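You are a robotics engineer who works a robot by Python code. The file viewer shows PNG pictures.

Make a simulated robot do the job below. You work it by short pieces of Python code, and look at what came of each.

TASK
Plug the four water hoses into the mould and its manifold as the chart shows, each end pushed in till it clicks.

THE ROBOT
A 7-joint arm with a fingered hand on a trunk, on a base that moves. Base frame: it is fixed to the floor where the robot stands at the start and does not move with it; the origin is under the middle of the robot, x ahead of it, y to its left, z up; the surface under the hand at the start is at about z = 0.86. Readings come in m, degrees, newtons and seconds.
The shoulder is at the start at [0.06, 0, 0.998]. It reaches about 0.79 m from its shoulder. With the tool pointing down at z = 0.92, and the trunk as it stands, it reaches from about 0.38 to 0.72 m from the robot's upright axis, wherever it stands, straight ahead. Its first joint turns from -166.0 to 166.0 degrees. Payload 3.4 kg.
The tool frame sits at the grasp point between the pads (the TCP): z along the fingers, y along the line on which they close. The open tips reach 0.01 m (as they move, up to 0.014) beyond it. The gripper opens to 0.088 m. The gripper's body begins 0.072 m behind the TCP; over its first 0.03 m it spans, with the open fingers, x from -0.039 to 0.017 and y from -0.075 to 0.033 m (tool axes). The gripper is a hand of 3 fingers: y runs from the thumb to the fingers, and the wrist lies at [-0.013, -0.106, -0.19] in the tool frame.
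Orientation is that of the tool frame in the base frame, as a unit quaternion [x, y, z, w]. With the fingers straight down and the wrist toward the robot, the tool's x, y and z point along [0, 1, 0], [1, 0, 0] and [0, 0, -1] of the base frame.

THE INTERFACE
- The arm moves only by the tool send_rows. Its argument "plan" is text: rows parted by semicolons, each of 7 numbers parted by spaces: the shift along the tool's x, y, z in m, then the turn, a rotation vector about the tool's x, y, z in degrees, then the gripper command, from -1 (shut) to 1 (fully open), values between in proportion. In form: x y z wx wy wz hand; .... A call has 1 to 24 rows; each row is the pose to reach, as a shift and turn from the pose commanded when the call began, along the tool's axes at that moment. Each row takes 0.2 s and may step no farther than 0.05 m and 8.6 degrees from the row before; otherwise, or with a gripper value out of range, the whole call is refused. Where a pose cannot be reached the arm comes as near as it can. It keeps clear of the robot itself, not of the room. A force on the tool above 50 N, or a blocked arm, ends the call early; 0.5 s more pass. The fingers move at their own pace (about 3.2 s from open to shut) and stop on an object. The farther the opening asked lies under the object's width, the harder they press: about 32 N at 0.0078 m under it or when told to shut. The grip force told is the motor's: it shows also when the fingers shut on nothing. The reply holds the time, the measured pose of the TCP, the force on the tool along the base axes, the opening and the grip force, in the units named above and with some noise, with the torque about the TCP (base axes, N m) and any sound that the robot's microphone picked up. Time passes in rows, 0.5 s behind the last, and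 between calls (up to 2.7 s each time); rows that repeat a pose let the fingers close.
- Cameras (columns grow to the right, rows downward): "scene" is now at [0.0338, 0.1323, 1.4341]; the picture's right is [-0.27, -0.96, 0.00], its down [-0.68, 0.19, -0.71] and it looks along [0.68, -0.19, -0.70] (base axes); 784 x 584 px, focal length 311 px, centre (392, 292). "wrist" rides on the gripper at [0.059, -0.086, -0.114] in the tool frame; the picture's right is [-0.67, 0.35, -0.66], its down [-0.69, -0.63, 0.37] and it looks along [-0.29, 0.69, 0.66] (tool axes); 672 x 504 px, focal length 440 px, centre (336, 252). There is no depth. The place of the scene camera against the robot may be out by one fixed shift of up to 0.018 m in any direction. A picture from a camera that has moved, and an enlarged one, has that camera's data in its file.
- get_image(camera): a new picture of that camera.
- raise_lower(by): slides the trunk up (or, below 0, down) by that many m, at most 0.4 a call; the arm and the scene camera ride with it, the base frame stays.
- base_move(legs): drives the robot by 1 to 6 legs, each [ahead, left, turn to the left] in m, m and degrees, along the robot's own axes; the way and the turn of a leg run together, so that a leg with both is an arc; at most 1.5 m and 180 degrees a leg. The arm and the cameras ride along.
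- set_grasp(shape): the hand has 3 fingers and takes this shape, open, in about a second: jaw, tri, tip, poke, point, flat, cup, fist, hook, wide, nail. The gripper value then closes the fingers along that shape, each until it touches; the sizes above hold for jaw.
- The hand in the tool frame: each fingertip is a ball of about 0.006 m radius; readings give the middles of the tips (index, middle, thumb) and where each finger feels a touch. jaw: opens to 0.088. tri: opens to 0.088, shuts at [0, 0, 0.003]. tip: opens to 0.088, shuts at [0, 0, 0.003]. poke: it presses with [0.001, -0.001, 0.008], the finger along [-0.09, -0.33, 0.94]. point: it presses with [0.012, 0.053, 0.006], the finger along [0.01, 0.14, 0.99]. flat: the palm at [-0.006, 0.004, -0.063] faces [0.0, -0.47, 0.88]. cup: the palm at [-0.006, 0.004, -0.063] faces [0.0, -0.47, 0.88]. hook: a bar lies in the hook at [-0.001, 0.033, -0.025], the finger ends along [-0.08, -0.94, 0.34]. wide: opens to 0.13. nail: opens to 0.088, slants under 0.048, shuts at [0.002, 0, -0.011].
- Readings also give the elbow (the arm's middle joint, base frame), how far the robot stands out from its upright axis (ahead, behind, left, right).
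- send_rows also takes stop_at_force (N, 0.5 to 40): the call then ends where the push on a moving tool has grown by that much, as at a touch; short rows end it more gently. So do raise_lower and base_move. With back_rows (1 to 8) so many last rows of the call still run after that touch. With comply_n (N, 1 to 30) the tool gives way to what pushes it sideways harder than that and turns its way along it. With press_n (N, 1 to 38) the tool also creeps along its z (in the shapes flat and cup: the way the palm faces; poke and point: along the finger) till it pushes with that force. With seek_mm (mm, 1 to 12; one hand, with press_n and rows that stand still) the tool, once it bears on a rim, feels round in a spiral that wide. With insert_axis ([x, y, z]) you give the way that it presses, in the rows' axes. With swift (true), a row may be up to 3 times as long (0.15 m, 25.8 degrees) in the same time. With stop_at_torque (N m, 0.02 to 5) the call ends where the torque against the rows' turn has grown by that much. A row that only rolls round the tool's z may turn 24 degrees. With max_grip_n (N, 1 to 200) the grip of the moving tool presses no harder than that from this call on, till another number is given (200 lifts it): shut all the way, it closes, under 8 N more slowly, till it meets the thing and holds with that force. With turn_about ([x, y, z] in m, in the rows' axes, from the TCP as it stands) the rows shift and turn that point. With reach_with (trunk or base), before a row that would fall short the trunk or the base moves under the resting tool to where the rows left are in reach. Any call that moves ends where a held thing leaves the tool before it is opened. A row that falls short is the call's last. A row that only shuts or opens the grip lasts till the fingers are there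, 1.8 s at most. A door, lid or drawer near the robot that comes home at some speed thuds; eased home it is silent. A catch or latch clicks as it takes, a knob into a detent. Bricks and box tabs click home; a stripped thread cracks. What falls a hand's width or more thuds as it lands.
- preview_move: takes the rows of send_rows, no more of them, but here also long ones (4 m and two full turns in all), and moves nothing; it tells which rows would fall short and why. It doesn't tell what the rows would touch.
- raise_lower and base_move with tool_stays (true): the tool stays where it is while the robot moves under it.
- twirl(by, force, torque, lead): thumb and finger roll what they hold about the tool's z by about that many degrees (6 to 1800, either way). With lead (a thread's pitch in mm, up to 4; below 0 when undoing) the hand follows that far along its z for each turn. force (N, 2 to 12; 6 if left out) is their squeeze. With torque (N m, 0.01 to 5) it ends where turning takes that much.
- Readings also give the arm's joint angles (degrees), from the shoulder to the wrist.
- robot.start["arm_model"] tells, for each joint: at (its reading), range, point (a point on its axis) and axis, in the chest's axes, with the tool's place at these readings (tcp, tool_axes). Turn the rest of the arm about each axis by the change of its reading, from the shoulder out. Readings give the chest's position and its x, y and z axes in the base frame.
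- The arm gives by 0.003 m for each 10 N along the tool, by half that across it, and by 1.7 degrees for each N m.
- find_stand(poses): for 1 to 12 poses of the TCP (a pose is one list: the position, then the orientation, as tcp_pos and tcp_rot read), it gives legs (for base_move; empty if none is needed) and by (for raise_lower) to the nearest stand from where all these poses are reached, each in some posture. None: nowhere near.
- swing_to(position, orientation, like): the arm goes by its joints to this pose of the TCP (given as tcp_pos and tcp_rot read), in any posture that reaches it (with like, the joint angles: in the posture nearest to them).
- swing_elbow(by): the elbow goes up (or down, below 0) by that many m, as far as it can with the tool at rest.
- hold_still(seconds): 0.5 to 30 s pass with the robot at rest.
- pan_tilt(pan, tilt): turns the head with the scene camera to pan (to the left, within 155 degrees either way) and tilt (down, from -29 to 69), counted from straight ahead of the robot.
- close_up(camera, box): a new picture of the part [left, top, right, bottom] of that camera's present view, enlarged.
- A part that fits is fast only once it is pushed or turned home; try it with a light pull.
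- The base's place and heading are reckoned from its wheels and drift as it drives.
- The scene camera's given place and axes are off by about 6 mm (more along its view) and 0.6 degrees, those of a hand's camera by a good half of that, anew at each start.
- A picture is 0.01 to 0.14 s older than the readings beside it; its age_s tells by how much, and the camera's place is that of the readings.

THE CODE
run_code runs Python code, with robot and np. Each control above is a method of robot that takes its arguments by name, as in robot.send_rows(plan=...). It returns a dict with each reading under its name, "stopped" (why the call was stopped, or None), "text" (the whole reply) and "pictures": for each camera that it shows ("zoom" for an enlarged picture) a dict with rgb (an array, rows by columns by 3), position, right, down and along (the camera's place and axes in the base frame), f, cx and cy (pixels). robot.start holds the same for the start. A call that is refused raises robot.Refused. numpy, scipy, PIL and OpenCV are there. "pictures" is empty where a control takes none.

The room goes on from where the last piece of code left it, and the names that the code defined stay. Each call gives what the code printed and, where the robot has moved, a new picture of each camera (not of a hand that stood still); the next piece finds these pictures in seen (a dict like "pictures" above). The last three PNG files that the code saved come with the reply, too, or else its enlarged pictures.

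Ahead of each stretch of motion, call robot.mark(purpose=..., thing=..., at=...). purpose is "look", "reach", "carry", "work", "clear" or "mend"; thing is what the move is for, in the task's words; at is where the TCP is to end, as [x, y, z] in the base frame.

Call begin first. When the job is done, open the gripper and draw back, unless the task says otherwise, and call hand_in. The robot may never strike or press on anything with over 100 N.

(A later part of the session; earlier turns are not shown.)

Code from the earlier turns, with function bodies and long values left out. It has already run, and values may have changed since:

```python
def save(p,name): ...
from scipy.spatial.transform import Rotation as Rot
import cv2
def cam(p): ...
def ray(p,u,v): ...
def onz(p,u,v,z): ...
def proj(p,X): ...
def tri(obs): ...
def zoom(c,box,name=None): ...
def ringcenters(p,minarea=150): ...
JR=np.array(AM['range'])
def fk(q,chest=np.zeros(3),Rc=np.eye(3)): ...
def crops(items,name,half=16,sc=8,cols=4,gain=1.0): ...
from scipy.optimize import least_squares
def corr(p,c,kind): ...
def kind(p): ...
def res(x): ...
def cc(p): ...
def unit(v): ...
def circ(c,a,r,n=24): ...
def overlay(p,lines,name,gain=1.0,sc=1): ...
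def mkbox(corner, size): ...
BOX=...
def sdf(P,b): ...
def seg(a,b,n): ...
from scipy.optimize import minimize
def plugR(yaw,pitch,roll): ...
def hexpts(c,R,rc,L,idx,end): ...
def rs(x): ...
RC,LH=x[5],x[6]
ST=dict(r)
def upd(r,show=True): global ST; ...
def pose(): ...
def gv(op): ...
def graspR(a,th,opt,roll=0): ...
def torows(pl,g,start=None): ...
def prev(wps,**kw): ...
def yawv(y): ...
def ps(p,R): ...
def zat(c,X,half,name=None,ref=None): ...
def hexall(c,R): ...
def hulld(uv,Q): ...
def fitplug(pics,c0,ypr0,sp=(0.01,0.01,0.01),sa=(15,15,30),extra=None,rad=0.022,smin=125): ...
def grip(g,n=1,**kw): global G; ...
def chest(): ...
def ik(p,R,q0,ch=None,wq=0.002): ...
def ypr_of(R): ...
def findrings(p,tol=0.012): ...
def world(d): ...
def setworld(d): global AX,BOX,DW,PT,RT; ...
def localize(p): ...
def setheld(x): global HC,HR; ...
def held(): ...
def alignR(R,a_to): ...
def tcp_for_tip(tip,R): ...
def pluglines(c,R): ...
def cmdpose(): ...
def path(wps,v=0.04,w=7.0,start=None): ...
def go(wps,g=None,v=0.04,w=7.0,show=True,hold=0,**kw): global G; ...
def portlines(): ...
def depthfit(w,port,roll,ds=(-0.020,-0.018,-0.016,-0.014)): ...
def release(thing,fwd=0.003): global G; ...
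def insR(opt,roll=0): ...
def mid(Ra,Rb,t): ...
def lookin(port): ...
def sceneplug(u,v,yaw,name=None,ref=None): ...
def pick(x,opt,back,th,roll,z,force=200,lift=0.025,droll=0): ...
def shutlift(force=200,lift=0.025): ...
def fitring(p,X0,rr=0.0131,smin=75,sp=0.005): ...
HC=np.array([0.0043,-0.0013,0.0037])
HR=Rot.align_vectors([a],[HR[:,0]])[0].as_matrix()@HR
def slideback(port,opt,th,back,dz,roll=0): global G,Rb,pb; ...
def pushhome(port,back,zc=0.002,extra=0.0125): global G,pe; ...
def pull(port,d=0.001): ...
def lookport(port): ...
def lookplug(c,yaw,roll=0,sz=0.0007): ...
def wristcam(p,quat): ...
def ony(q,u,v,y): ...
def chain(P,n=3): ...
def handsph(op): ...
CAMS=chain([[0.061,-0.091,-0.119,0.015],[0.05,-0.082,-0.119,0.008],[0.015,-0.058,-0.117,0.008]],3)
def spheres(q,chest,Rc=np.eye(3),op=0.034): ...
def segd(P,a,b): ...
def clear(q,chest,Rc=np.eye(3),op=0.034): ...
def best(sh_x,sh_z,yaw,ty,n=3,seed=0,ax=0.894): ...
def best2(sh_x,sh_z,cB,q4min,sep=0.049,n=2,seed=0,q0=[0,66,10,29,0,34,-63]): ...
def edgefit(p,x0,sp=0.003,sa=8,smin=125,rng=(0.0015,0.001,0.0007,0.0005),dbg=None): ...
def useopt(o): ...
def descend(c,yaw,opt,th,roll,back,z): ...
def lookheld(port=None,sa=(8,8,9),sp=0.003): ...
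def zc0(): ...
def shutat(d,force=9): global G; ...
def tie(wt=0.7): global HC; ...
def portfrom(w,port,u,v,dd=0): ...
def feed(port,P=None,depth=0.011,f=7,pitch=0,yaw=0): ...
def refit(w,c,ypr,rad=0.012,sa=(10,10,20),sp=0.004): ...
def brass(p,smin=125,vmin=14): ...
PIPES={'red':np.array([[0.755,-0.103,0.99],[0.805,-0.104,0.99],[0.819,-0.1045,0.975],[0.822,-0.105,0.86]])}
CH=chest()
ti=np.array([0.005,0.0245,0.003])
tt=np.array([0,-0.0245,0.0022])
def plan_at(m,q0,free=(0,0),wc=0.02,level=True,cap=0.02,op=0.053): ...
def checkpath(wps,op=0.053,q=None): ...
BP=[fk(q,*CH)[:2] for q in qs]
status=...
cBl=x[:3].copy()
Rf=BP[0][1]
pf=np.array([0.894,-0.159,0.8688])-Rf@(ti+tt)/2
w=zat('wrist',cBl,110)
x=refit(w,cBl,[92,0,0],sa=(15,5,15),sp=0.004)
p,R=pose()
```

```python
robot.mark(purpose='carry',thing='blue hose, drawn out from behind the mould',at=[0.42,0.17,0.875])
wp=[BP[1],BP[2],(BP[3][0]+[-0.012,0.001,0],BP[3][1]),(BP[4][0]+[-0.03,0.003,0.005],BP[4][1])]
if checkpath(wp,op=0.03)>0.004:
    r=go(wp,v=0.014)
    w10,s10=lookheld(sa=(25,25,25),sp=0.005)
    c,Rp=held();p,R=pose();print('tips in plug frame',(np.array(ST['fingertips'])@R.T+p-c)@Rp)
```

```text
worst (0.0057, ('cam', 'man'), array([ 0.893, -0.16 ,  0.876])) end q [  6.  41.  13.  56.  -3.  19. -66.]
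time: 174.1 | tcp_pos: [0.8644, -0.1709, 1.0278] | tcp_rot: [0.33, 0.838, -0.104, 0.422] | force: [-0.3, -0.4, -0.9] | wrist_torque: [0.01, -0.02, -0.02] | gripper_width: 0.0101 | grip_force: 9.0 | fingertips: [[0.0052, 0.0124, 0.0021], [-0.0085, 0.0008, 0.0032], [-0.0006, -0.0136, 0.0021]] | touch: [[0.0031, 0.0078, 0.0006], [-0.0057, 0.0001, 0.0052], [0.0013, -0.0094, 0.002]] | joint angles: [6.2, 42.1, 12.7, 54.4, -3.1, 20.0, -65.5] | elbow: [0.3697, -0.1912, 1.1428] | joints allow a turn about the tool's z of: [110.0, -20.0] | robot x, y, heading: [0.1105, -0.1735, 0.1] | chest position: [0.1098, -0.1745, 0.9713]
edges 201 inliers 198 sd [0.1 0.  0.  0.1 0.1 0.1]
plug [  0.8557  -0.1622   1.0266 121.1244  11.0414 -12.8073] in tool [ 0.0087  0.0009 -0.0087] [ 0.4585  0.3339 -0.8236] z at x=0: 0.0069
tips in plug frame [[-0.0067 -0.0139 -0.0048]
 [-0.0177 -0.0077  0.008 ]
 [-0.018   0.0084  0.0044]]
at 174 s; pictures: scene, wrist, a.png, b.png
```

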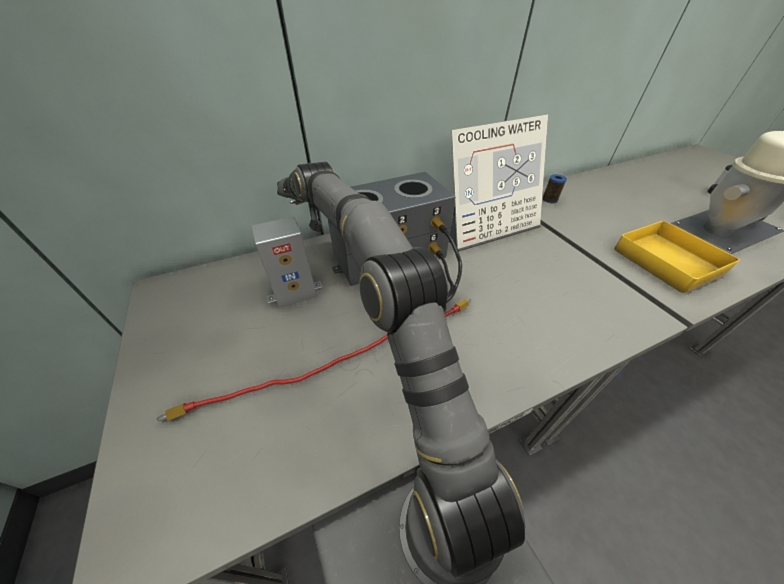

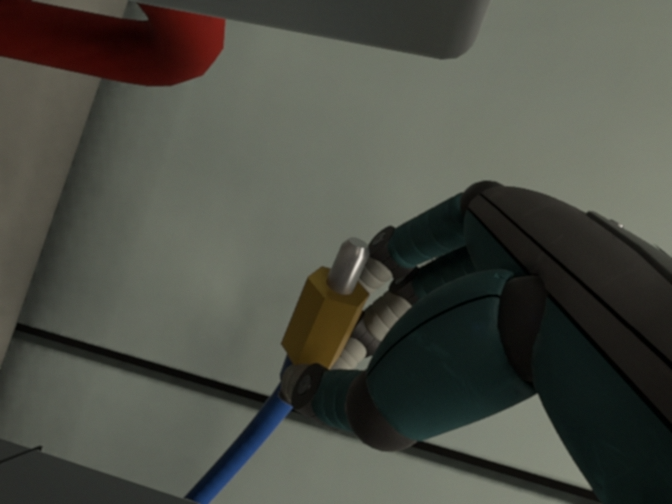

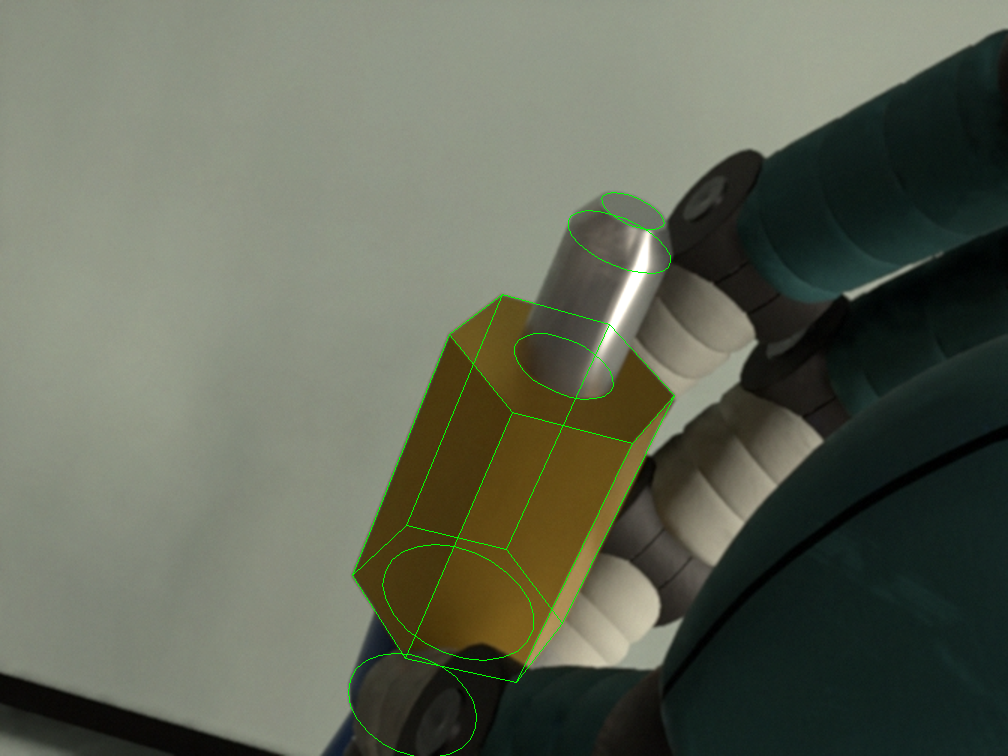

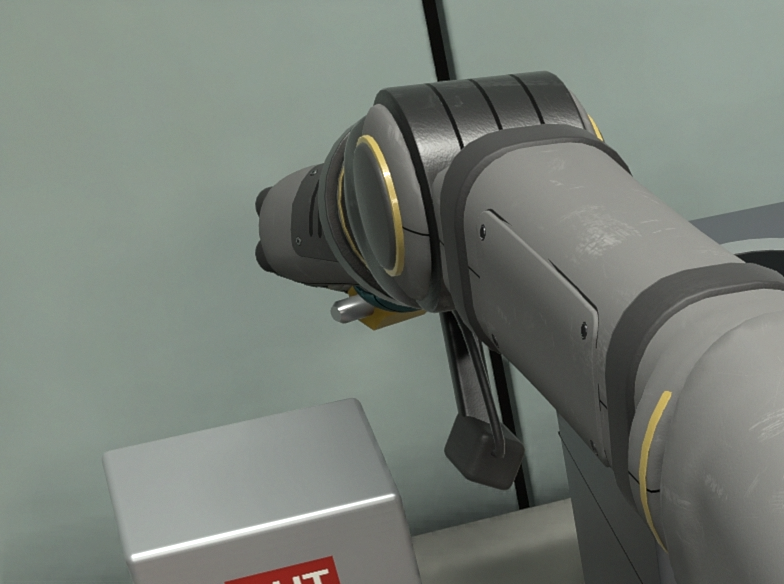

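```python
p,R=pose();R2=Rot.from_rotvec([0,np.radians(22),0]).as_matrix()@R
wp=[([0.80,-0.170,1.07],R),([0.52,-0.162,1.08],R2)]
prev(wp)
if checkpath(wp,op=0.02)>0.008:
    r=go(wp,v=0.03)
    w10=zat('wrist',pose()[0],140,'a.png')
```

```text
11 rows: every row is in reach
fingertips at the last pose, as now bent (base frame): [[0.524, -0.153, 1.072], [0.528, -0.168, 1.08], [0.511, -0.175, 1.078]]
worst (0.0173, ('cam', 'man'), array([ 0.86 , -0.171,  1.032])) end q [ 14. -28.  12. 116.  16.  50. -72.]
time: 176.1 | tcp_pos: [0.7112, -0.166, 1.0787] | tcp_rot: [0.323, 0.863, -0.123, 0.369] | force: [0.0, 0.2, 0.3] | wrist_torque: [-0.03, 0.06, -0.05] | gripper_width: 0.0 | grip_force: 4.0 | fingertips: [[0.0063, 0.0049, 0.0032], [-0.0093, 0.0022, 0.0029], [0.0005, -0.0061, 0.0028]] | joint angles: [15.5, 6.5, 18.1, 91.8, 5.8, 25.2, -67.7] | elbow: [0.2327, -0.1797, 1.2276] | joints allow a turn about the tool's z of: [10.0, -70.0] | robot x, y, heading: [0.1105, -0.1735, 0.1] | chest position: [0.1094, -0.1744, 0.9713] | heard: thud | stopped in row 7: the held thing left the tool; the commanded pose is now the measured one
STOPPED stopped in row 7: the held thing left the tool; the commanded pose is now the measured one
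at 176 s; pictures: scene, wrist, a.png
```

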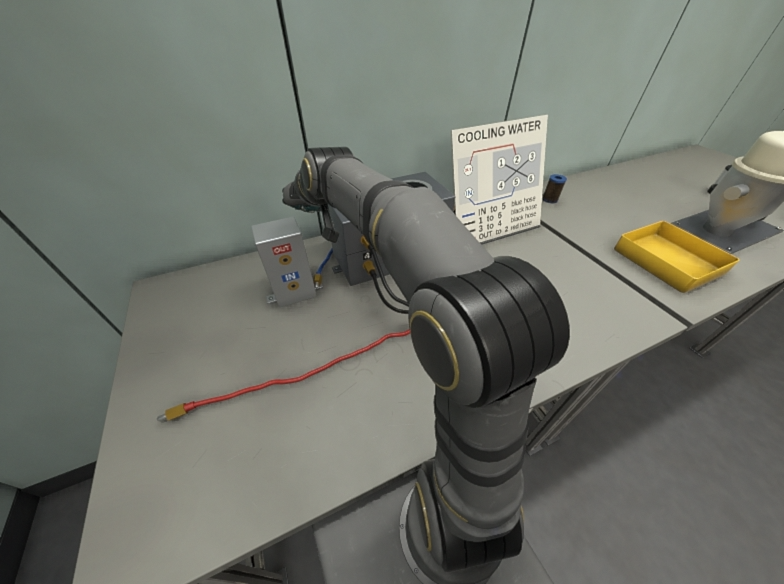

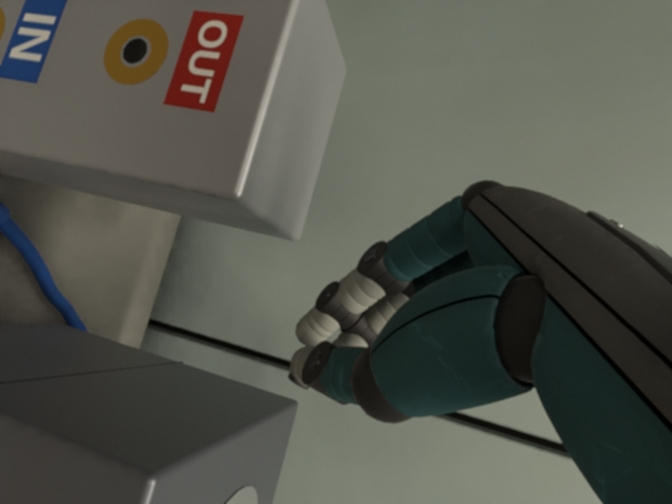

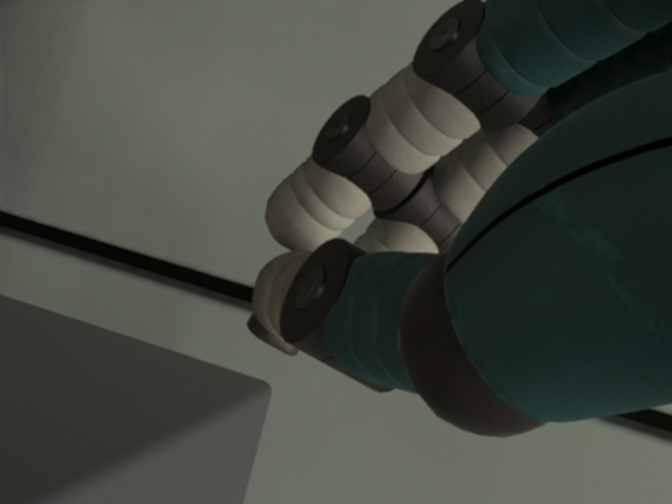

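```python
sG=zoom('scene',[262,215,393,313]);overlay(sG,[],'a.png',1.5,sc=1.4)
wG=zoom('wrist',[0,170,230,345]);overlay(wG,[],'b.png',1.6,sc=1.3)
sf=robot.get_image(camera='scene')['pictures']['scene'];wf=robot.get_image(camera='wrist')['pictures']['wrist']
print(onz(cc(sf),318,279,0.869),[onz(cc(wf),*u,0.865) for u in((5,222),(30,256),(50,292),(78,326))])
```

```text
[ 0.7351 -0.1454  0.869 ] [array([ 0.7645, -0.1544,  0.865 ]), array([ 0.7871, -0.1715,  0.865 ]), array([ 0.8101, -0.1931,  0.865 ]), array([ 0.8436, -0.2166,  0.865 ])]
at 176 s; pictures: a.png, b.png
```

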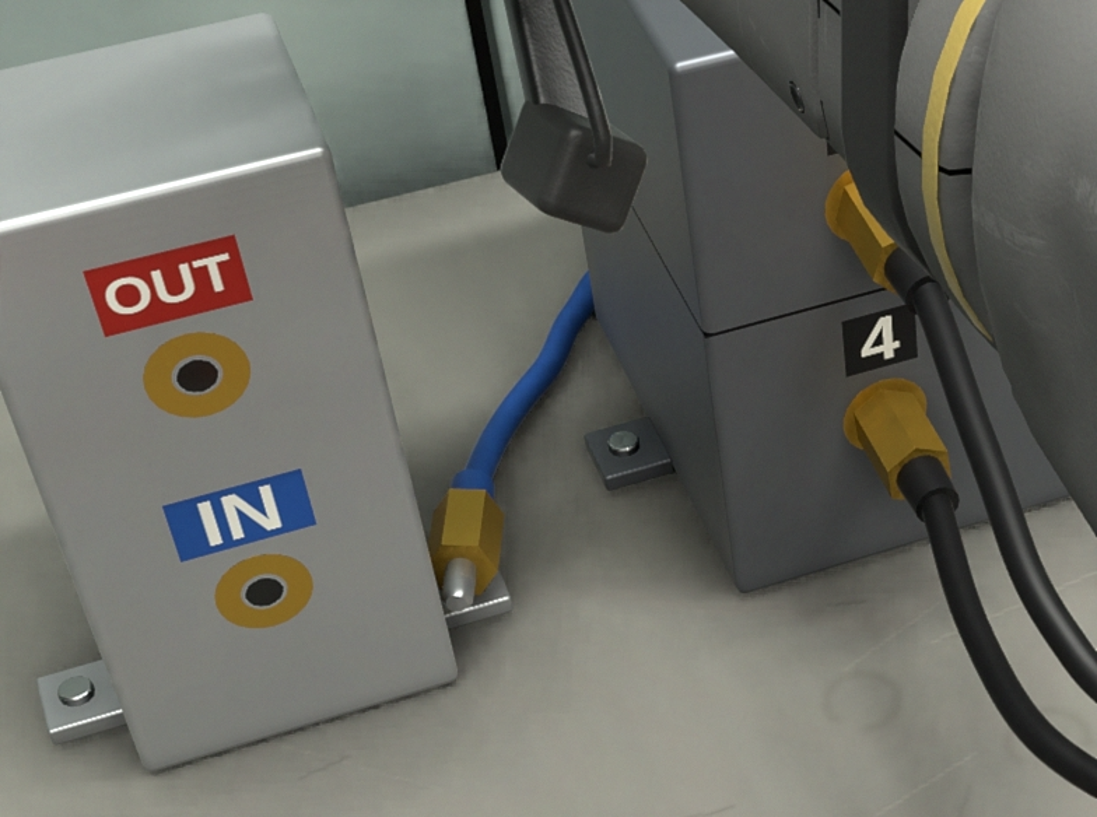

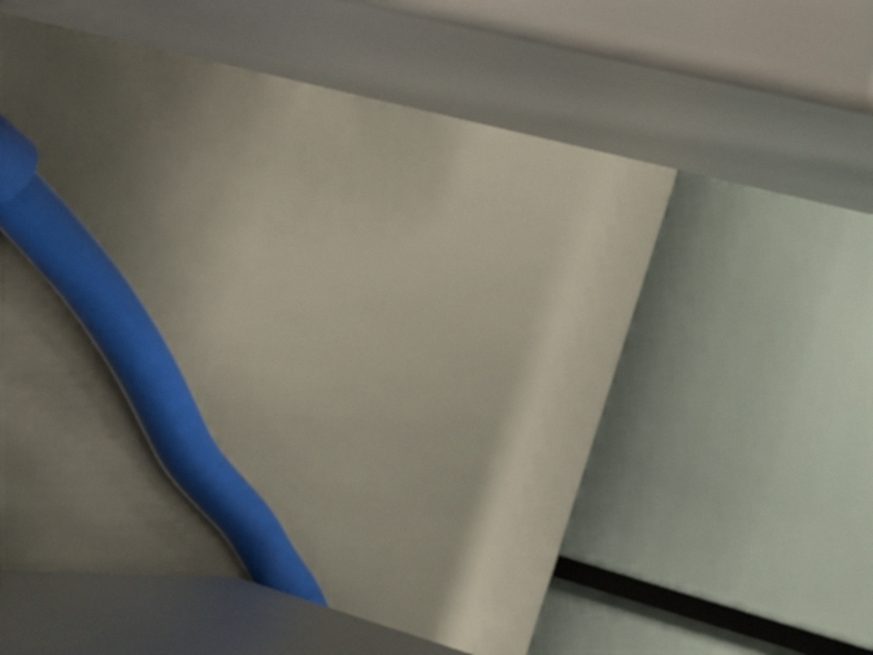

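```python
SM=125
rear=np.array([(449,489),(485,489),(504,511)])/1.4;front=np.array([(432,575),(439,548),(478,548),(498,572),(480,597)])/1.4
def rs(x):
    R=plugR(*x[3:]);c=x[:3]
    return np.r_[(proj(cc(sG),hexpts(c,R,RC,LH,[2,1,0],-1))-rear).ravel(),(proj(cc(sG),hexpts(c,R,RC,LH,[2,1,0,-1],1))-front[1:]).ravel(),proj(cc(sG),c+R[:,0]*0.030)-np.array([455,601])/1.4,(proj(cc(wG),c-R[:,0]*0.028+[0,0,0.001])-np.array([20,180])/1.3)/4]
s=least_squares(rs,[0.726,-0.141,0.878,155,15,0],x_scale=[1e-3]*3+[1]*3);xg=s.x;print(xg,np.abs(s.fun).max());xg[2]+=0.001
Rg_=plugR(*xg[3:]);print('sleeve mid',xg[:3]-0.021*Rg_[:,0],'end',xg[:3]-0.028*Rg_[:,0],'tip',xg[:3]+0.03*Rg_[:,0])
def centerline(p):
    hsv=cv2.cvtColor(np.asarray(p['rgb']).astype(np.uint8),cv2.COLOR_RGB2HSV);m=(hsv[...,0]>98)&(hsv[...,0]<125)&(hsv[...,1]>110)
    return m
ms=centerline(sG);ms[:,:318]=0;mw=centerline(wG)
cs_=np.array([[np.where(ms[v])[0].mean()+.5,v+.5] for v in range(225,336) if ms[v].sum()>5])
HOSE=[]
for v in range(160,440,25):
    u=np.where(mw[v])[0].mean()+.5;o,d=ray(cc(wG),u,v+.5);zs=np.linspace(0.855,0.885,121);P=o+np.outer((zs-o[2])/d[2],d);uv=proj(cc(sG),P-[0,0,0.001])
    dd=np.linalg.norm(uv[:,None]-cs_[None],axis=2).min(1);HOSE.append(P[dd.argmin()]);print(HOSE[-1],dd.min().round(1))
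overlay(sG,pluglines(xg[:3]-[0,0,0.001],Rg_),'a.png',1.5,sc=1.4)
print('tabs',onz(cc(sG),510/1.4,598/1.4,0.865),onz(cc(sG),585/1.4,434/1.4,0.865),onz(cc(sG),604/1.4,476/1.4,0.865))
```

```text
[  0.7373  -0.1438   0.865  159.7839   3.2907  -6.2795] 2.9639361239935624
sleeve mid [ 0.757  -0.151   0.8647] end [ 0.7636 -0.1534  0.8643] tip [ 0.7092 -0.1334  0.8677]
[ 0.7637 -0.1559  0.8695] 2.9
[ 0.7752 -0.1604  0.862 ] 0.1
[ 0.7806 -0.1646  0.8632] 0.2
[ 0.7888 -0.1694  0.861 ] 0.1
[ 0.7964 -0.1744  0.8592] 0.1
[ 0.8058 -0.18    0.8555] 0.2
[ 0.8094 -0.1851  0.8575] 0.5
[ 0.8145 -0.1907  0.8578] 0.1
[ 0.8239 -0.1968  0.8552] 0.2
[ 0.8326 -0.2028  0.8552] 0.2
[ 0.8408 -0.2089  0.8558] 0.2
[ 0.8493 -0.2156  0.855 ] 10.9
tabs [ 0.7071 -0.1489  0.865 ] [ 0.7694 -0.1922  0.865 ] [ 0.7474 -0.1913  0.865 ]
at 176 s; pictures: a.png
```

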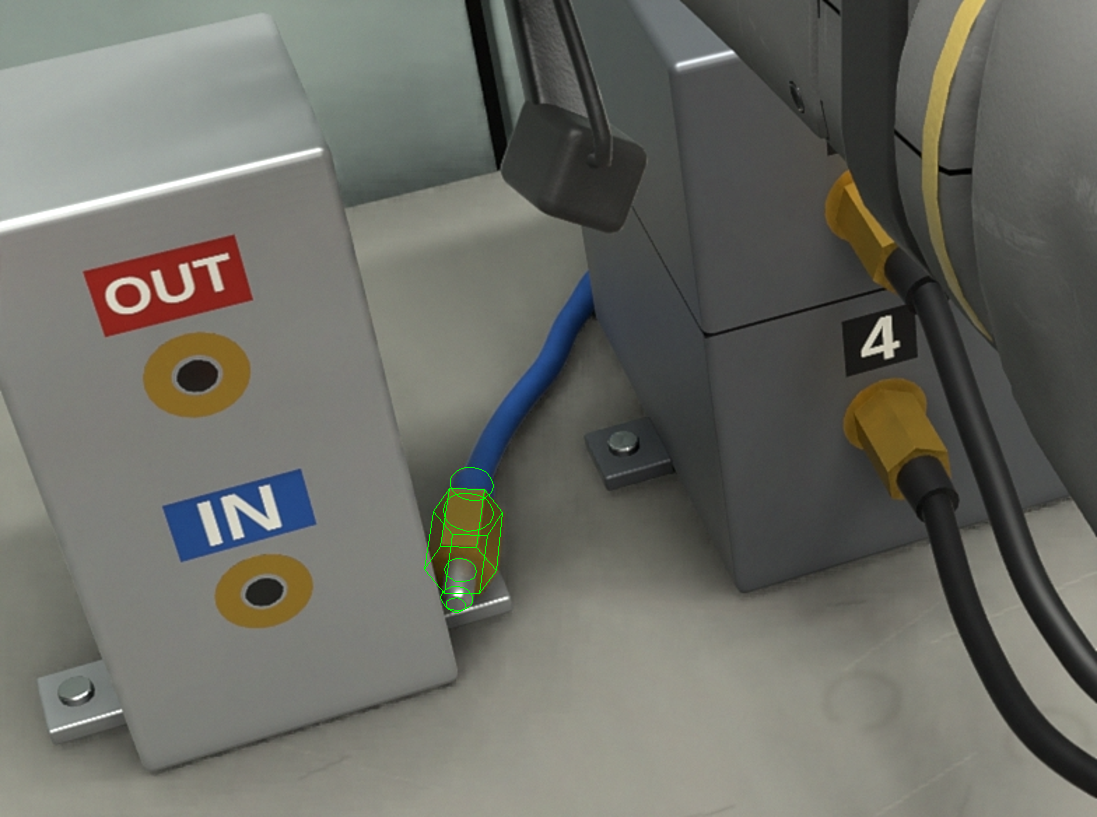

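```python
def plan_hose(m,perp,q0,op=0.024,skew=25,wc=0.002,retreat=True):
    a_,b_=np.array([0.005,0.0095,0.003]),np.array([0,-0.0095,0.002]);cache={}
    def ev(x):
        k=x.tobytes()
        if k not in cache:
            q=np.degrees(x[:7]);p,R,c=clear(q,*CH,op=op);S=spheres(q,*CH,op=0.007)[2]
            if retreat:
                for n,(P,rr) in S.items():
                    if n in('upper','fore'): continue
                    for b in('man','mould'): c['ret_'+n,b]=min(float((sdf(P+[-d,x[8],0.01],BOX[b])-rr).min()) for d in(0.015,0.03,0.05,0.08))
            cache[k]=(p,R,c,fk(q,*CH)[2])
        return cache[k]
    def eq(x):
        p,R,c,P=ev(x);return np.r_[p+R@(a_+b_)/2-m,P[3,1]+0.015-(P[1,1]+P[5,1])/2]*10
    def ineq(x):
        p,R,c,P=ev(x);d=R@(a_-b_);yw=np.degrees(np.arctan2(d[1],d[0]))-perp;do=R@[0.005,op+0.012,0.001]
        return np.r_[(np.array([v for k,v in c.items() if k[0]!='upper' and k[1] not in('chart','wall')])-x[7])*10,(0.002-d[2])*50,(0.002+d[2])*50,(0.003-do[2])*50,(skew-yw)/57,(skew+yw)/57]
    r0=np.radians(q0)
    s=minimize(lambda x:-x[7]*10+wc*((x[:7]-r0)**2).sum(),np.r_[r0,0,0],method='SLSQP',bounds=[tuple(np.radians(b)) for b in JR]+[(-1,0.02),(-0.02,0.01)],constraints=[{'type':'eq','fun':eq},{'type':'ineq','fun':ineq}],options={'maxiter':100})
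    p,R,c,P=ev(s.x);d=R@(a_-b_)
    print(m,'clr %.4f'%s.x[7],'dy %.3f'%s.x[8],'q',np.degrees(s.x[:7]).round(),'W',P[5].round(3),'cam',(p+R@CAMS[0,:3]).round(3),'line yaw %.0f xz %.2f'%(np.degrees(np.arctan2(d[1],d[0])),R[2,0]),{k:round(v,3) for k,v in c.items() if v<s.x[7]+0.002})
    return s.x
PIPES['p1']=np.array([[0.68,-0.262,0.99],[0.63,-0.26,0.987],[0.56,-0.24,0.93]]);PIPES['p4']=np.array([[0.68,-0.262,0.915],[0.63,-0.26,0.913],[0.56,-0.27,0.88]])
HP=[([0.747,-0.1495,0.8725],68),([0.766,-0.159,0.8705],58),([0.78,-0.168,0.869],55),([0.79,-0.175,0.867],50)]
XS={}
for i,(m,perp) in enumerate(HP):
    for sk in(15,30): XS[i,sk]=plan_hose(np.array(m),perp,[5,40,12,85,0,0,-50],skew=sk)
```

```text
[ 0.747  -0.1495  0.8725] clr -0.0082 dy -0.005 q [  14.   35.   12.   84. -141.  -28.  102.] W [ 0.634 -0.218  1.049] cam [ 0.616 -0.154  0.969] line yaw 53 xz -0.17 {('l6', 'mould'): -0.008, ('fing', 'man'): -0.008, ('ret_fing', 'man'): -0.008}
[ 0.747  -0.1495  0.8725] clr -0.0006 dy -0.005 q [  9.  37.  11.  77.  11.  32. -36.] W [ 0.651 -0.193  1.066] cam [ 0.637 -0.124  0.99 ] line yaw 38 xz -0.07 {('l6', 'mould'): -0.001, ('palm', 'man'): -0.001, ('ret_l6', 'mould'): -0.0, ('ret_fing', 'man'): -0.0}
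[ 0.766  -0.159   0.8705] clr 0.0003 dy -0.004 q [  9.  37.  10.  79.  11.  24. -45.] W [ 0.649 -0.189  1.055] cam [ 0.64  -0.132  0.969] line yaw 43 xz -0.24 {('l6', 'mould'): 0.0, ('palm', 'man'): 0.0, ('ret_l6', 'mould'): 0.0, ('ret_palm', 'man'): 0.002, ('ret_fing', 'man'): 0.0}
[ 0.766  -0.159   0.8705] clr 0.0073 dy -0.000 q [  7.  35.   9.  84.  -3.  17. -15.] W [ 0.637 -0.178  1.048] cam [ 0.646 -0.111  0.97 ] line yaw 28 xz -0.14 {('l6', 'mould'): 0.007, ('palm', 'man'): 0.007, ('cam', 'man'): 0.008, ('ret_l6', 'mould'): 0.009, ('ret_palm', 'man'): 0.007, ('ret_fing', 'man'): 0.008}
[ 0.78  -0.168  0.869] clr 0.0041 dy -0.004 q [  7.  36.   9.  85.   3.   9. -38.] W [ 0.635 -0.18   1.034] cam [ 0.642 -0.128  0.945] line yaw 40 xz -0.36 {('l6', 'mould'): 0.006, ('palm', 'man'): 0.004, ('ret_l6', 'mould'): 0.004, ('ret_palm', 'man'): 0.005, ('ret_fing', 'man'): 0.004}
[ 0.78  -0.168  0.869] clr 0.0076 dy -0.002 q [  6.  37.   9.  82. -12.  13. -15.] W [ 0.642 -0.175  1.04 ] cam [ 0.651 -0.118  0.954] line yaw 33 xz -0.28 {('l6', 'mould'): 0.008, ('palm', 'man'): 0.008, ('cam', 'man'): 0.008, ('ret_l6', 'mould'): 0.008, ('ret_palm', 'man'): 0.008, ('ret_fing', 'man'): 0.008}
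[ 0.79  -0.175  0.867] clr 0.0077 dy -0.002 q [  6.  38.   8.  83. -27.   9.  -6.] W [ 0.642 -0.172  1.03 ] cam [ 0.653 -0.124  0.939] line yaw 36 xz -0.39 {('l6', 'mould'): 0.009, ('palm', 'man'): 0.008, ('cam', 'man'): 0.008, ('ret_l6', 'mould'): 0.008, ('ret_palm', 'man'): 0.008, ('ret_fing', 'man'): 0.008}
[ 0.79  -0.175  0.867] clr 0.0077 dy -0.002 q [  6.  38.   8.  83. -27.   9.  -6.] W [ 0.642 -0.172  1.03 ] cam [ 0.653 -0.124  0.939] line yaw 36 xz -0.39 {('l6', 'mould'): 0.009, ('palm', 'man'): 0.008, ('cam', 'man'): 0.008, ('ret_l6', 'mould'): 0.008, ('ret_palm', 'man'): 0.008, ('ret_fing', 'man'): 0.008}
at 176 s; pictures: none, as the robot has not moved
```

```python
xs=plan_hose(np.array([0.772,-0.161,0.869]),57,[7,35,9,84,-3,17,-15],op=0.034,skew=28)
pH,RH=fk(np.degrees(xs[:7]),*CH)[:2]
p,R=pose();wp=[([0.755,pH[1]-0.001,1.02],RH),(pH+[0,0,0.10],RH),(pH+[0,0,0.035],RH)]
robot.mark(purpose='mend',thing='blue hose that slipped into the gap',at=pH.tolist())
if checkpath(wp+[(pH,RH)],op=0.034)>0.005:
    r=go(wp[:1],g=gv(0.034),v=0.025,show=False)
    r=go(wp[1:],v=0.015)
    status()
    wH=zoom('wrist',[60,180,400,435]);overlay(wH,[],'c.png',1.7,sc=1.5)
```

```text
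[ 0.772 -0.161  0.869] clr 0.0064 dy -0.001 q [  7.  37.   9.  80.  -3.  19. -19.] W [ 0.646 -0.178  1.048] cam [ 0.651 -0.114  0.967] line yaw 31 xz -0.18 {('l6', 'mould'): 0.006, ('palm', 'man'): 0.006, ('cam', 'man'): 0.006, ('ret_l6', 'mould'): 0.007, ('ret_palm', 'man'): 0.007, ('ret_fing', 'man'): 0.007}
worst (0.0064, ('palm', 'man'), array([ 0.772, -0.163,  0.956])) end q [  6.  37.   8.  80.  -1.  19. -21.]
time: 180.7 | tcp_pos: [0.7722, -0.1631, 0.9078] | tcp_rot: [0.595, 0.797, -0.012, 0.105] | force: [-0.6, 0.4, 0.4] | wrist_torque: [-0.03, 0.02, 0.02] | gripper_width: 0.0342 | grip_force: 0.0 | fingertips: [[0.0045, 0.0231, 0.0036], [-0.0094, 0.0221, 0.0038], [0.0006, -0.0241, 0.0021]] | joint angles: [5.9, 34.4, 8.0, 77.5, -0.3, 24.3, -21.1] | elbow: [0.3452, -0.1879, 1.1679] | joints allow a turn about the tool's z of: [90.0, -50.0] | robot x, y, heading: [0.1105, -0.1735, 0.1] | chest position: [0.1097, -0.1745, 0.9714]
fk err [0.0006 0.0002 0.0001] {('cam', 'man'): 0.0063, ('l6', 'mould'): 0.0065, ('palm', 'man'): 0.0065, ('l6', 'man'): 0.0165, ('fing', 'man'): 0.0199, ('palm', 'mould'): 0.0203}
at 181 s; pictures: scene, wrist, b.png, a.png, c.png
```

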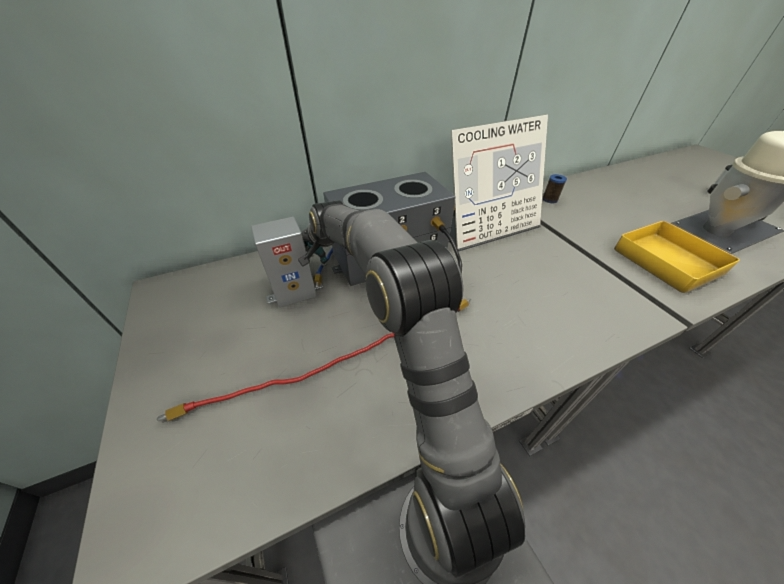

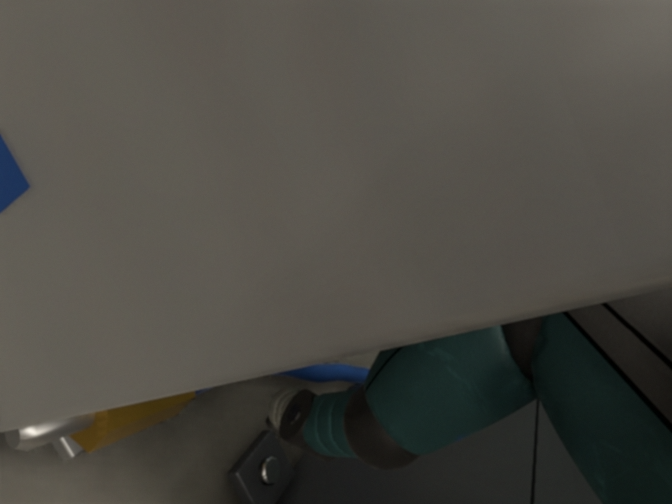

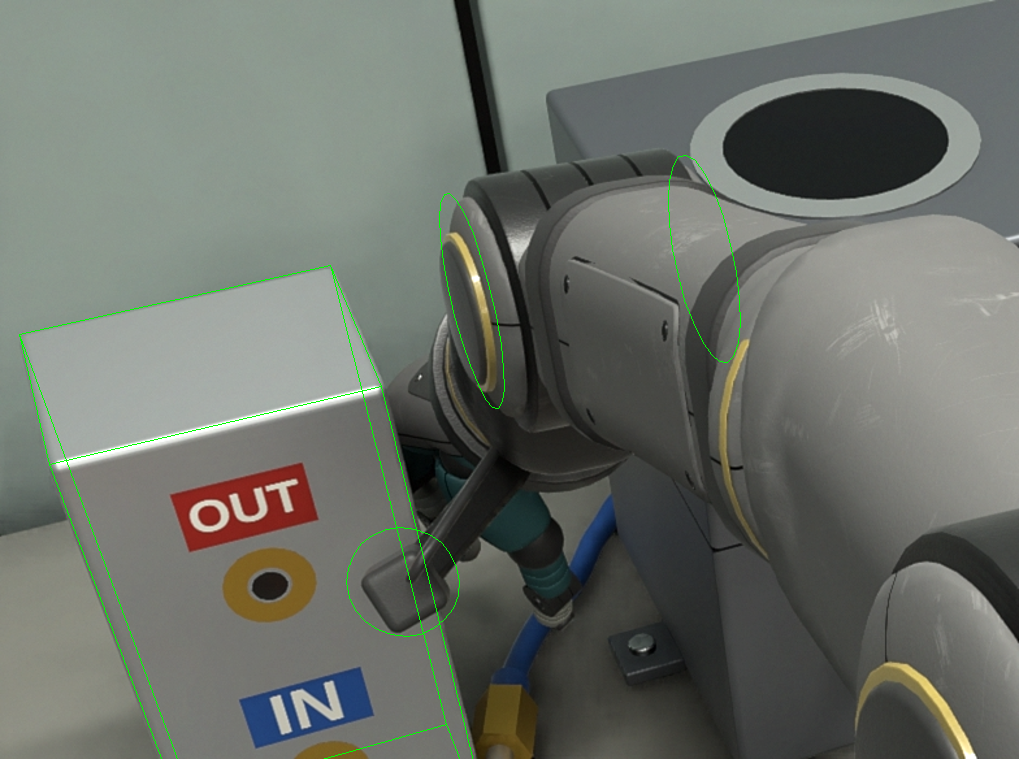

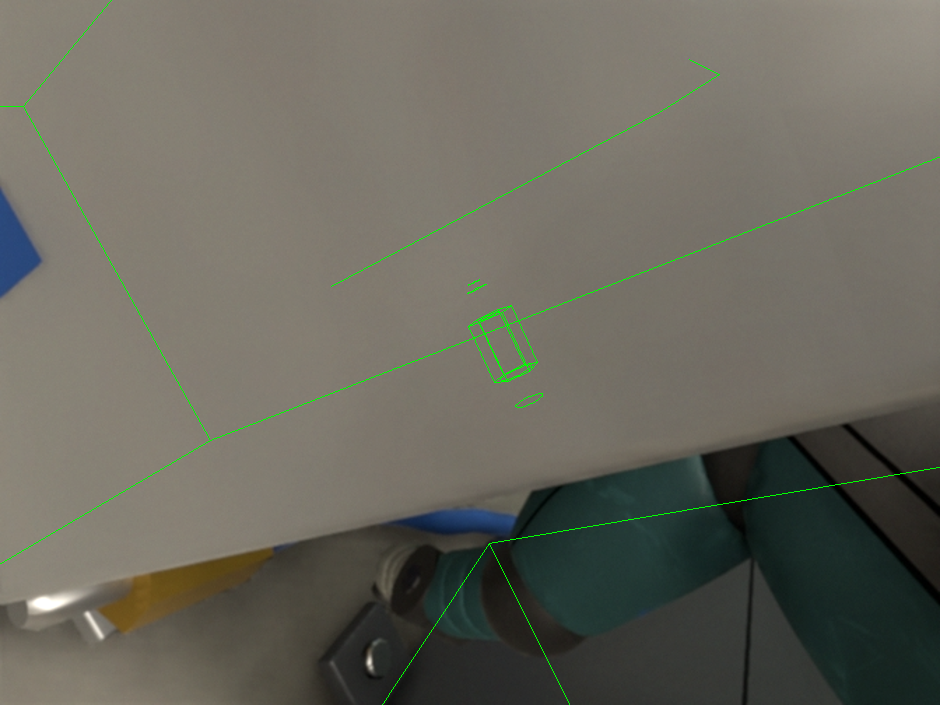

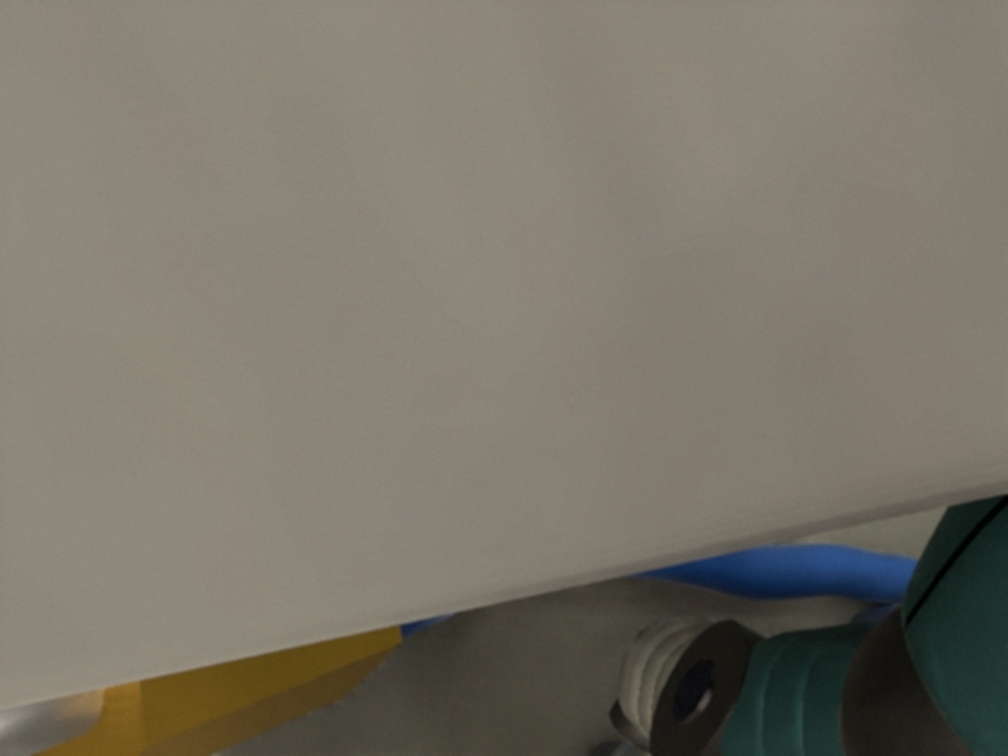

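```python
wf=robot.get_image(camera='wrist')['pictures']['wrist']
for a_,b_ in(((196,396),(504,511)),((89,452),(480,597)),((11,441),(455,601))): print(tri([(cc(wf),*a_),(cc(sG),b_[0]/1.4,b_[1]/1.4)]))
print([onz(cc(sG),*cs_[i],z) for i,z in((-1,0.870),(-25,0.868),(-50,0.865),(-75,0.8635))])
pH2=pH.copy();pH2[2]=0.871;print(np.array(ST['fingertips'])@RH.T+pH2)
r=go([(pH2,RH)],v=0.007,stop_at_force=4)
s10=zat('scene',np.array([0.76,-0.16,0.88]),66);overlay(s10,[],'b.png',1.8,sc=1.4)
```

```text
(array([ 0.7552, -0.1608,  0.857 ]), [0.0009781451108706461, 0.0009781451108707244])
(array([ 0.7121, -0.1449,  0.8665]), [0.004257509391557778, 0.004257509391557926])
(array([ 0.6969, -0.1321,  0.8798]), [0.00020668257741692997, 0.00020668257741702551])
[array([ 0.7611, -0.1567,  0.87  ]), array([ 0.7769, -0.1662,  0.868 ]), array([ 0.7941, -0.1785,  0.865 ]), array([ 0.8094, -0.1921,  0.8635])]
[[ 0.7936 -0.1526  0.8691]
 [ 0.7964 -0.166   0.8713]
 [ 0.7495 -0.1697  0.8663]]
time: 182.6 | tcp_pos: [0.7734, -0.1618, 0.8732] | tcp_rot: [0.595, 0.797, -0.012, 0.105] | force: [0.4, 0.2, 2.2] | wrist_torque: [0.0, 0.07, 0.01] | gripper_width: 0.0343 | grip_force: 0.1 | fingertips: [[0.0045, 0.0231, 0.0036], [-0.0094, 0.0221, 0.0038], [0.0006, -0.0241, 0.0021]] | touch: [-, -, [0.0033, -0.0269, 0.0104]] | joint angles: [5.9, 37.3, 8.0, 79.6, -0.5, 19.3, -21.4] | elbow: [0.3562, -0.1901, 1.1581] | joints allow a turn about the tool's z of: [100.0, -60.0] | robot x, y, heading: [0.1105, -0.1735, 0.1] | chest position: [0.1095, -0.1745, 0.9714]
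at 183 s; pictures: scene, wrist, b.png
```

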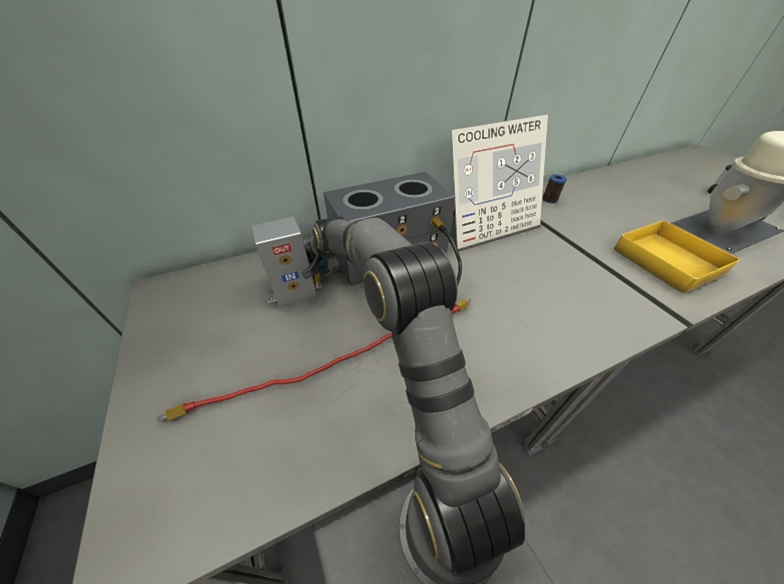

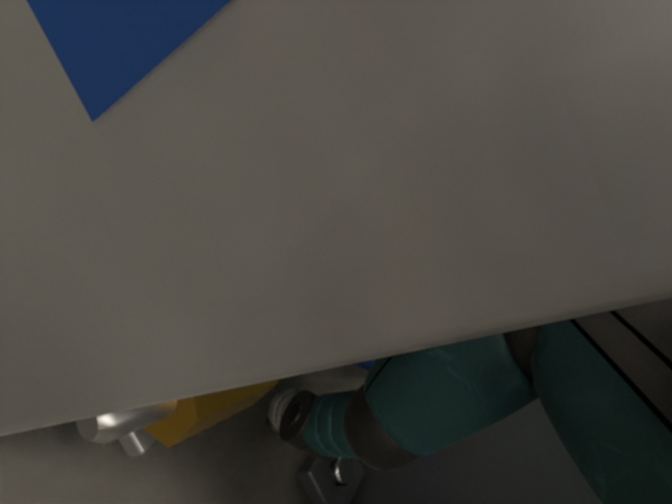

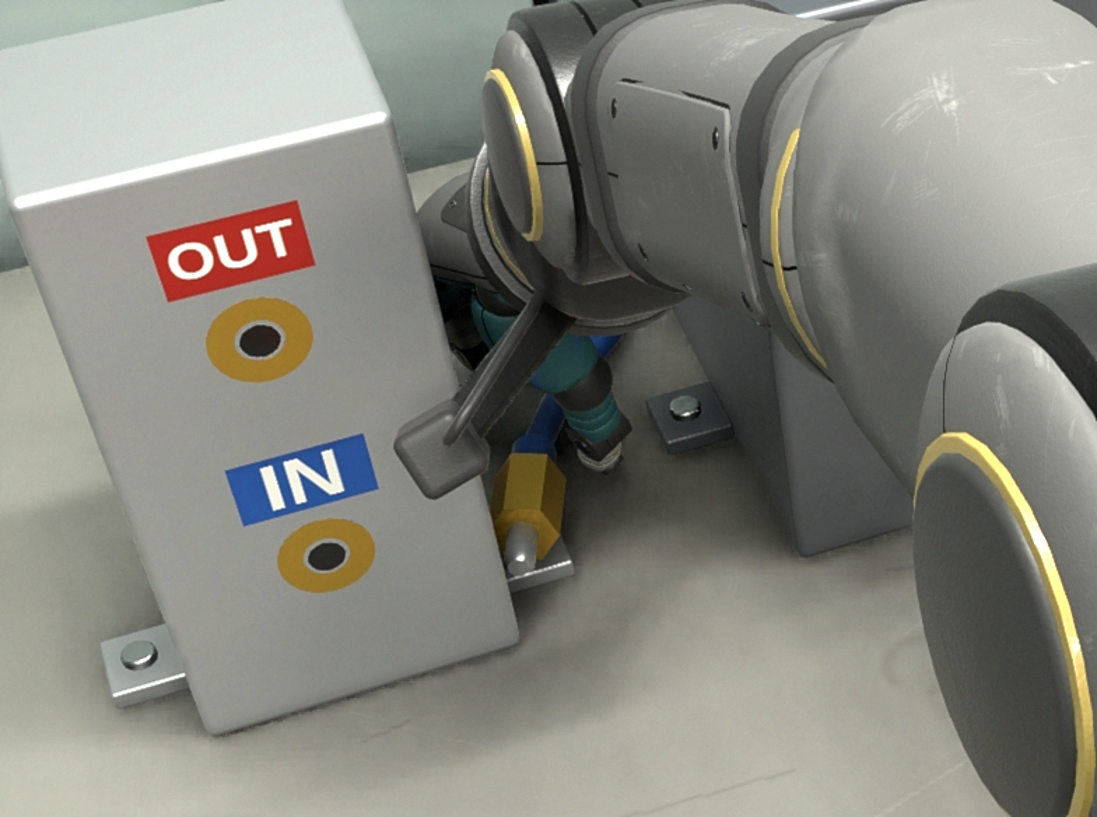

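```python
r=shutat(np.array([0,0,-0.0008]),16)
if ST['grip_force']<8: r=grip(-1,2)
s10=zat('scene',np.array([0.76,-0.16,0.88]),66);overlay(s10,[],'b.png',1.8,sc=1.4)
```

```text
time: 186.0 | tcp_pos: [0.7734, -0.1618, 0.8729] | tcp_rot: [0.594, 0.797, -0.011, 0.107] | force: [-1.1, -1.5, 4.9] | mean force: [-0.42, -1.16, 4.26] | wrist_torque: [-0.02, 0.04, 0.08] | gripper_width: 0.0024 | grip_force: 15.9 | fingertips: [[0.008, 0.0033, 0.0034], [-0.0076, 0.0088, 0.0024], [0.0003, -0.0123, 0.0024]] | touch: [-, -, [0.0039, -0.016, 0.0097]] | joint angles: [6.0, 37.4, 8.0, 79.5, -0.5, 19.3, -21.5] | elbow: [0.3544, -0.1926, 1.1567] | joints allow a turn about the tool's z of: [100.0, -60.0] | robot x, y, heading: [0.1105, -0.1735, 0.1] | chest position: [0.1093, -0.1746, 0.9714]
at 186 s; pictures: scene, wrist, b.png
```

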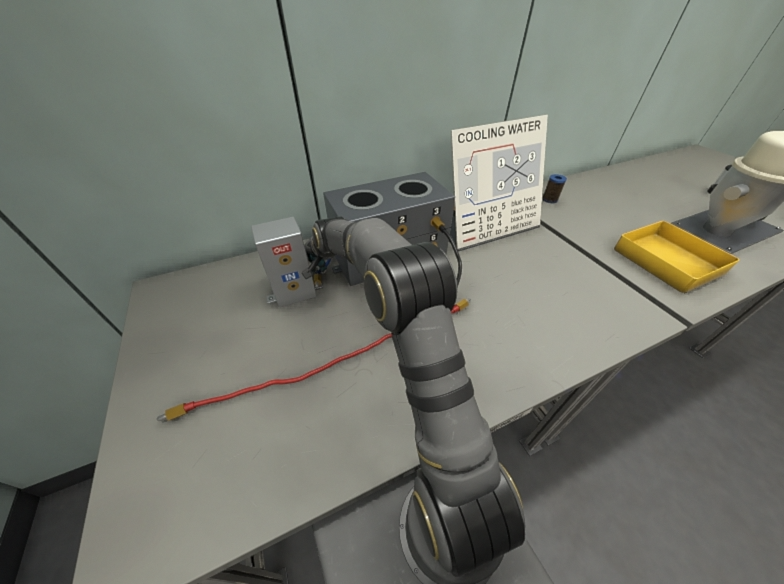

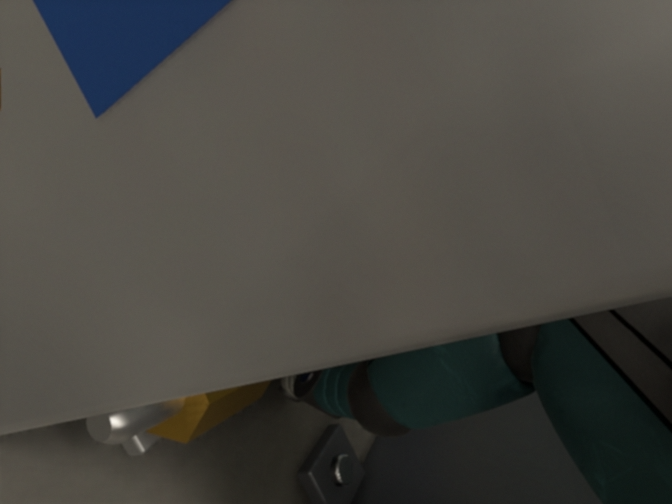

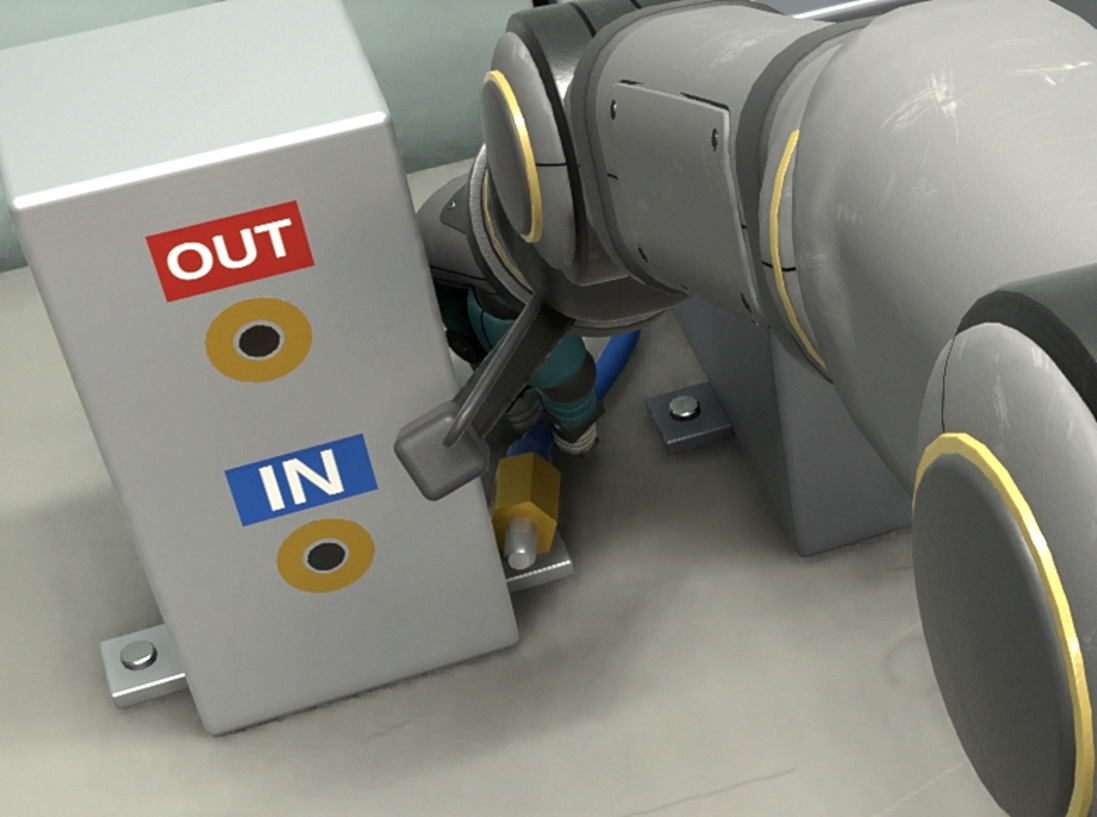

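```python
robot.mark(purpose='carry',thing='blue hose, drawn out through the gap',at=[0.58,-0.16,0.885])
wp=[([0.767,-0.1635,0.884],RH),([0.60,-0.160,0.886],RH)]
if checkpath(wp,op=0.007)>0.004:
    r=go(wp,v=0.014)
    s10=zat('scene',np.array([0.65,-0.16,0.88]),75);overlay(s10,[],'b.png',1.5,sc=1.4)
```

```text
worst (0.0057, ('palm', 'man'), array([ 0.745, -0.163,  0.885])) end q [ 23.   1.  23. 128.  23.   8. -41.]
time: 189.8 | tcp_pos: [0.6004, -0.158, 0.8864] | tcp_rot: [0.595, 0.797, -0.013, 0.106] | force: [0.3, -0.3, -0.7] | wrist_torque: [-0.01, -0.06, 0.06] | gripper_width: 0.0003 | grip_force: 7.6 | fingertips: [[0.0059, 0.0051, 0.004], [-0.0088, 0.0089, 0.0043], [-0.001, -0.0121, 0.0026]] | joint angles: [24.0, 1.7, 24.4, 127.2, 21.6, 7.7, -40.5] | elbow: [0.2104, -0.177, 1.2316] | joints allow a turn about the tool's z of: [0.0, 0.0] | robot x, y, heading: [0.1105, -0.1735, 0.1] | chest position: [0.1093, -0.1744, 0.9714]
at 190 s; pictures: scene, wrist, b.png
```

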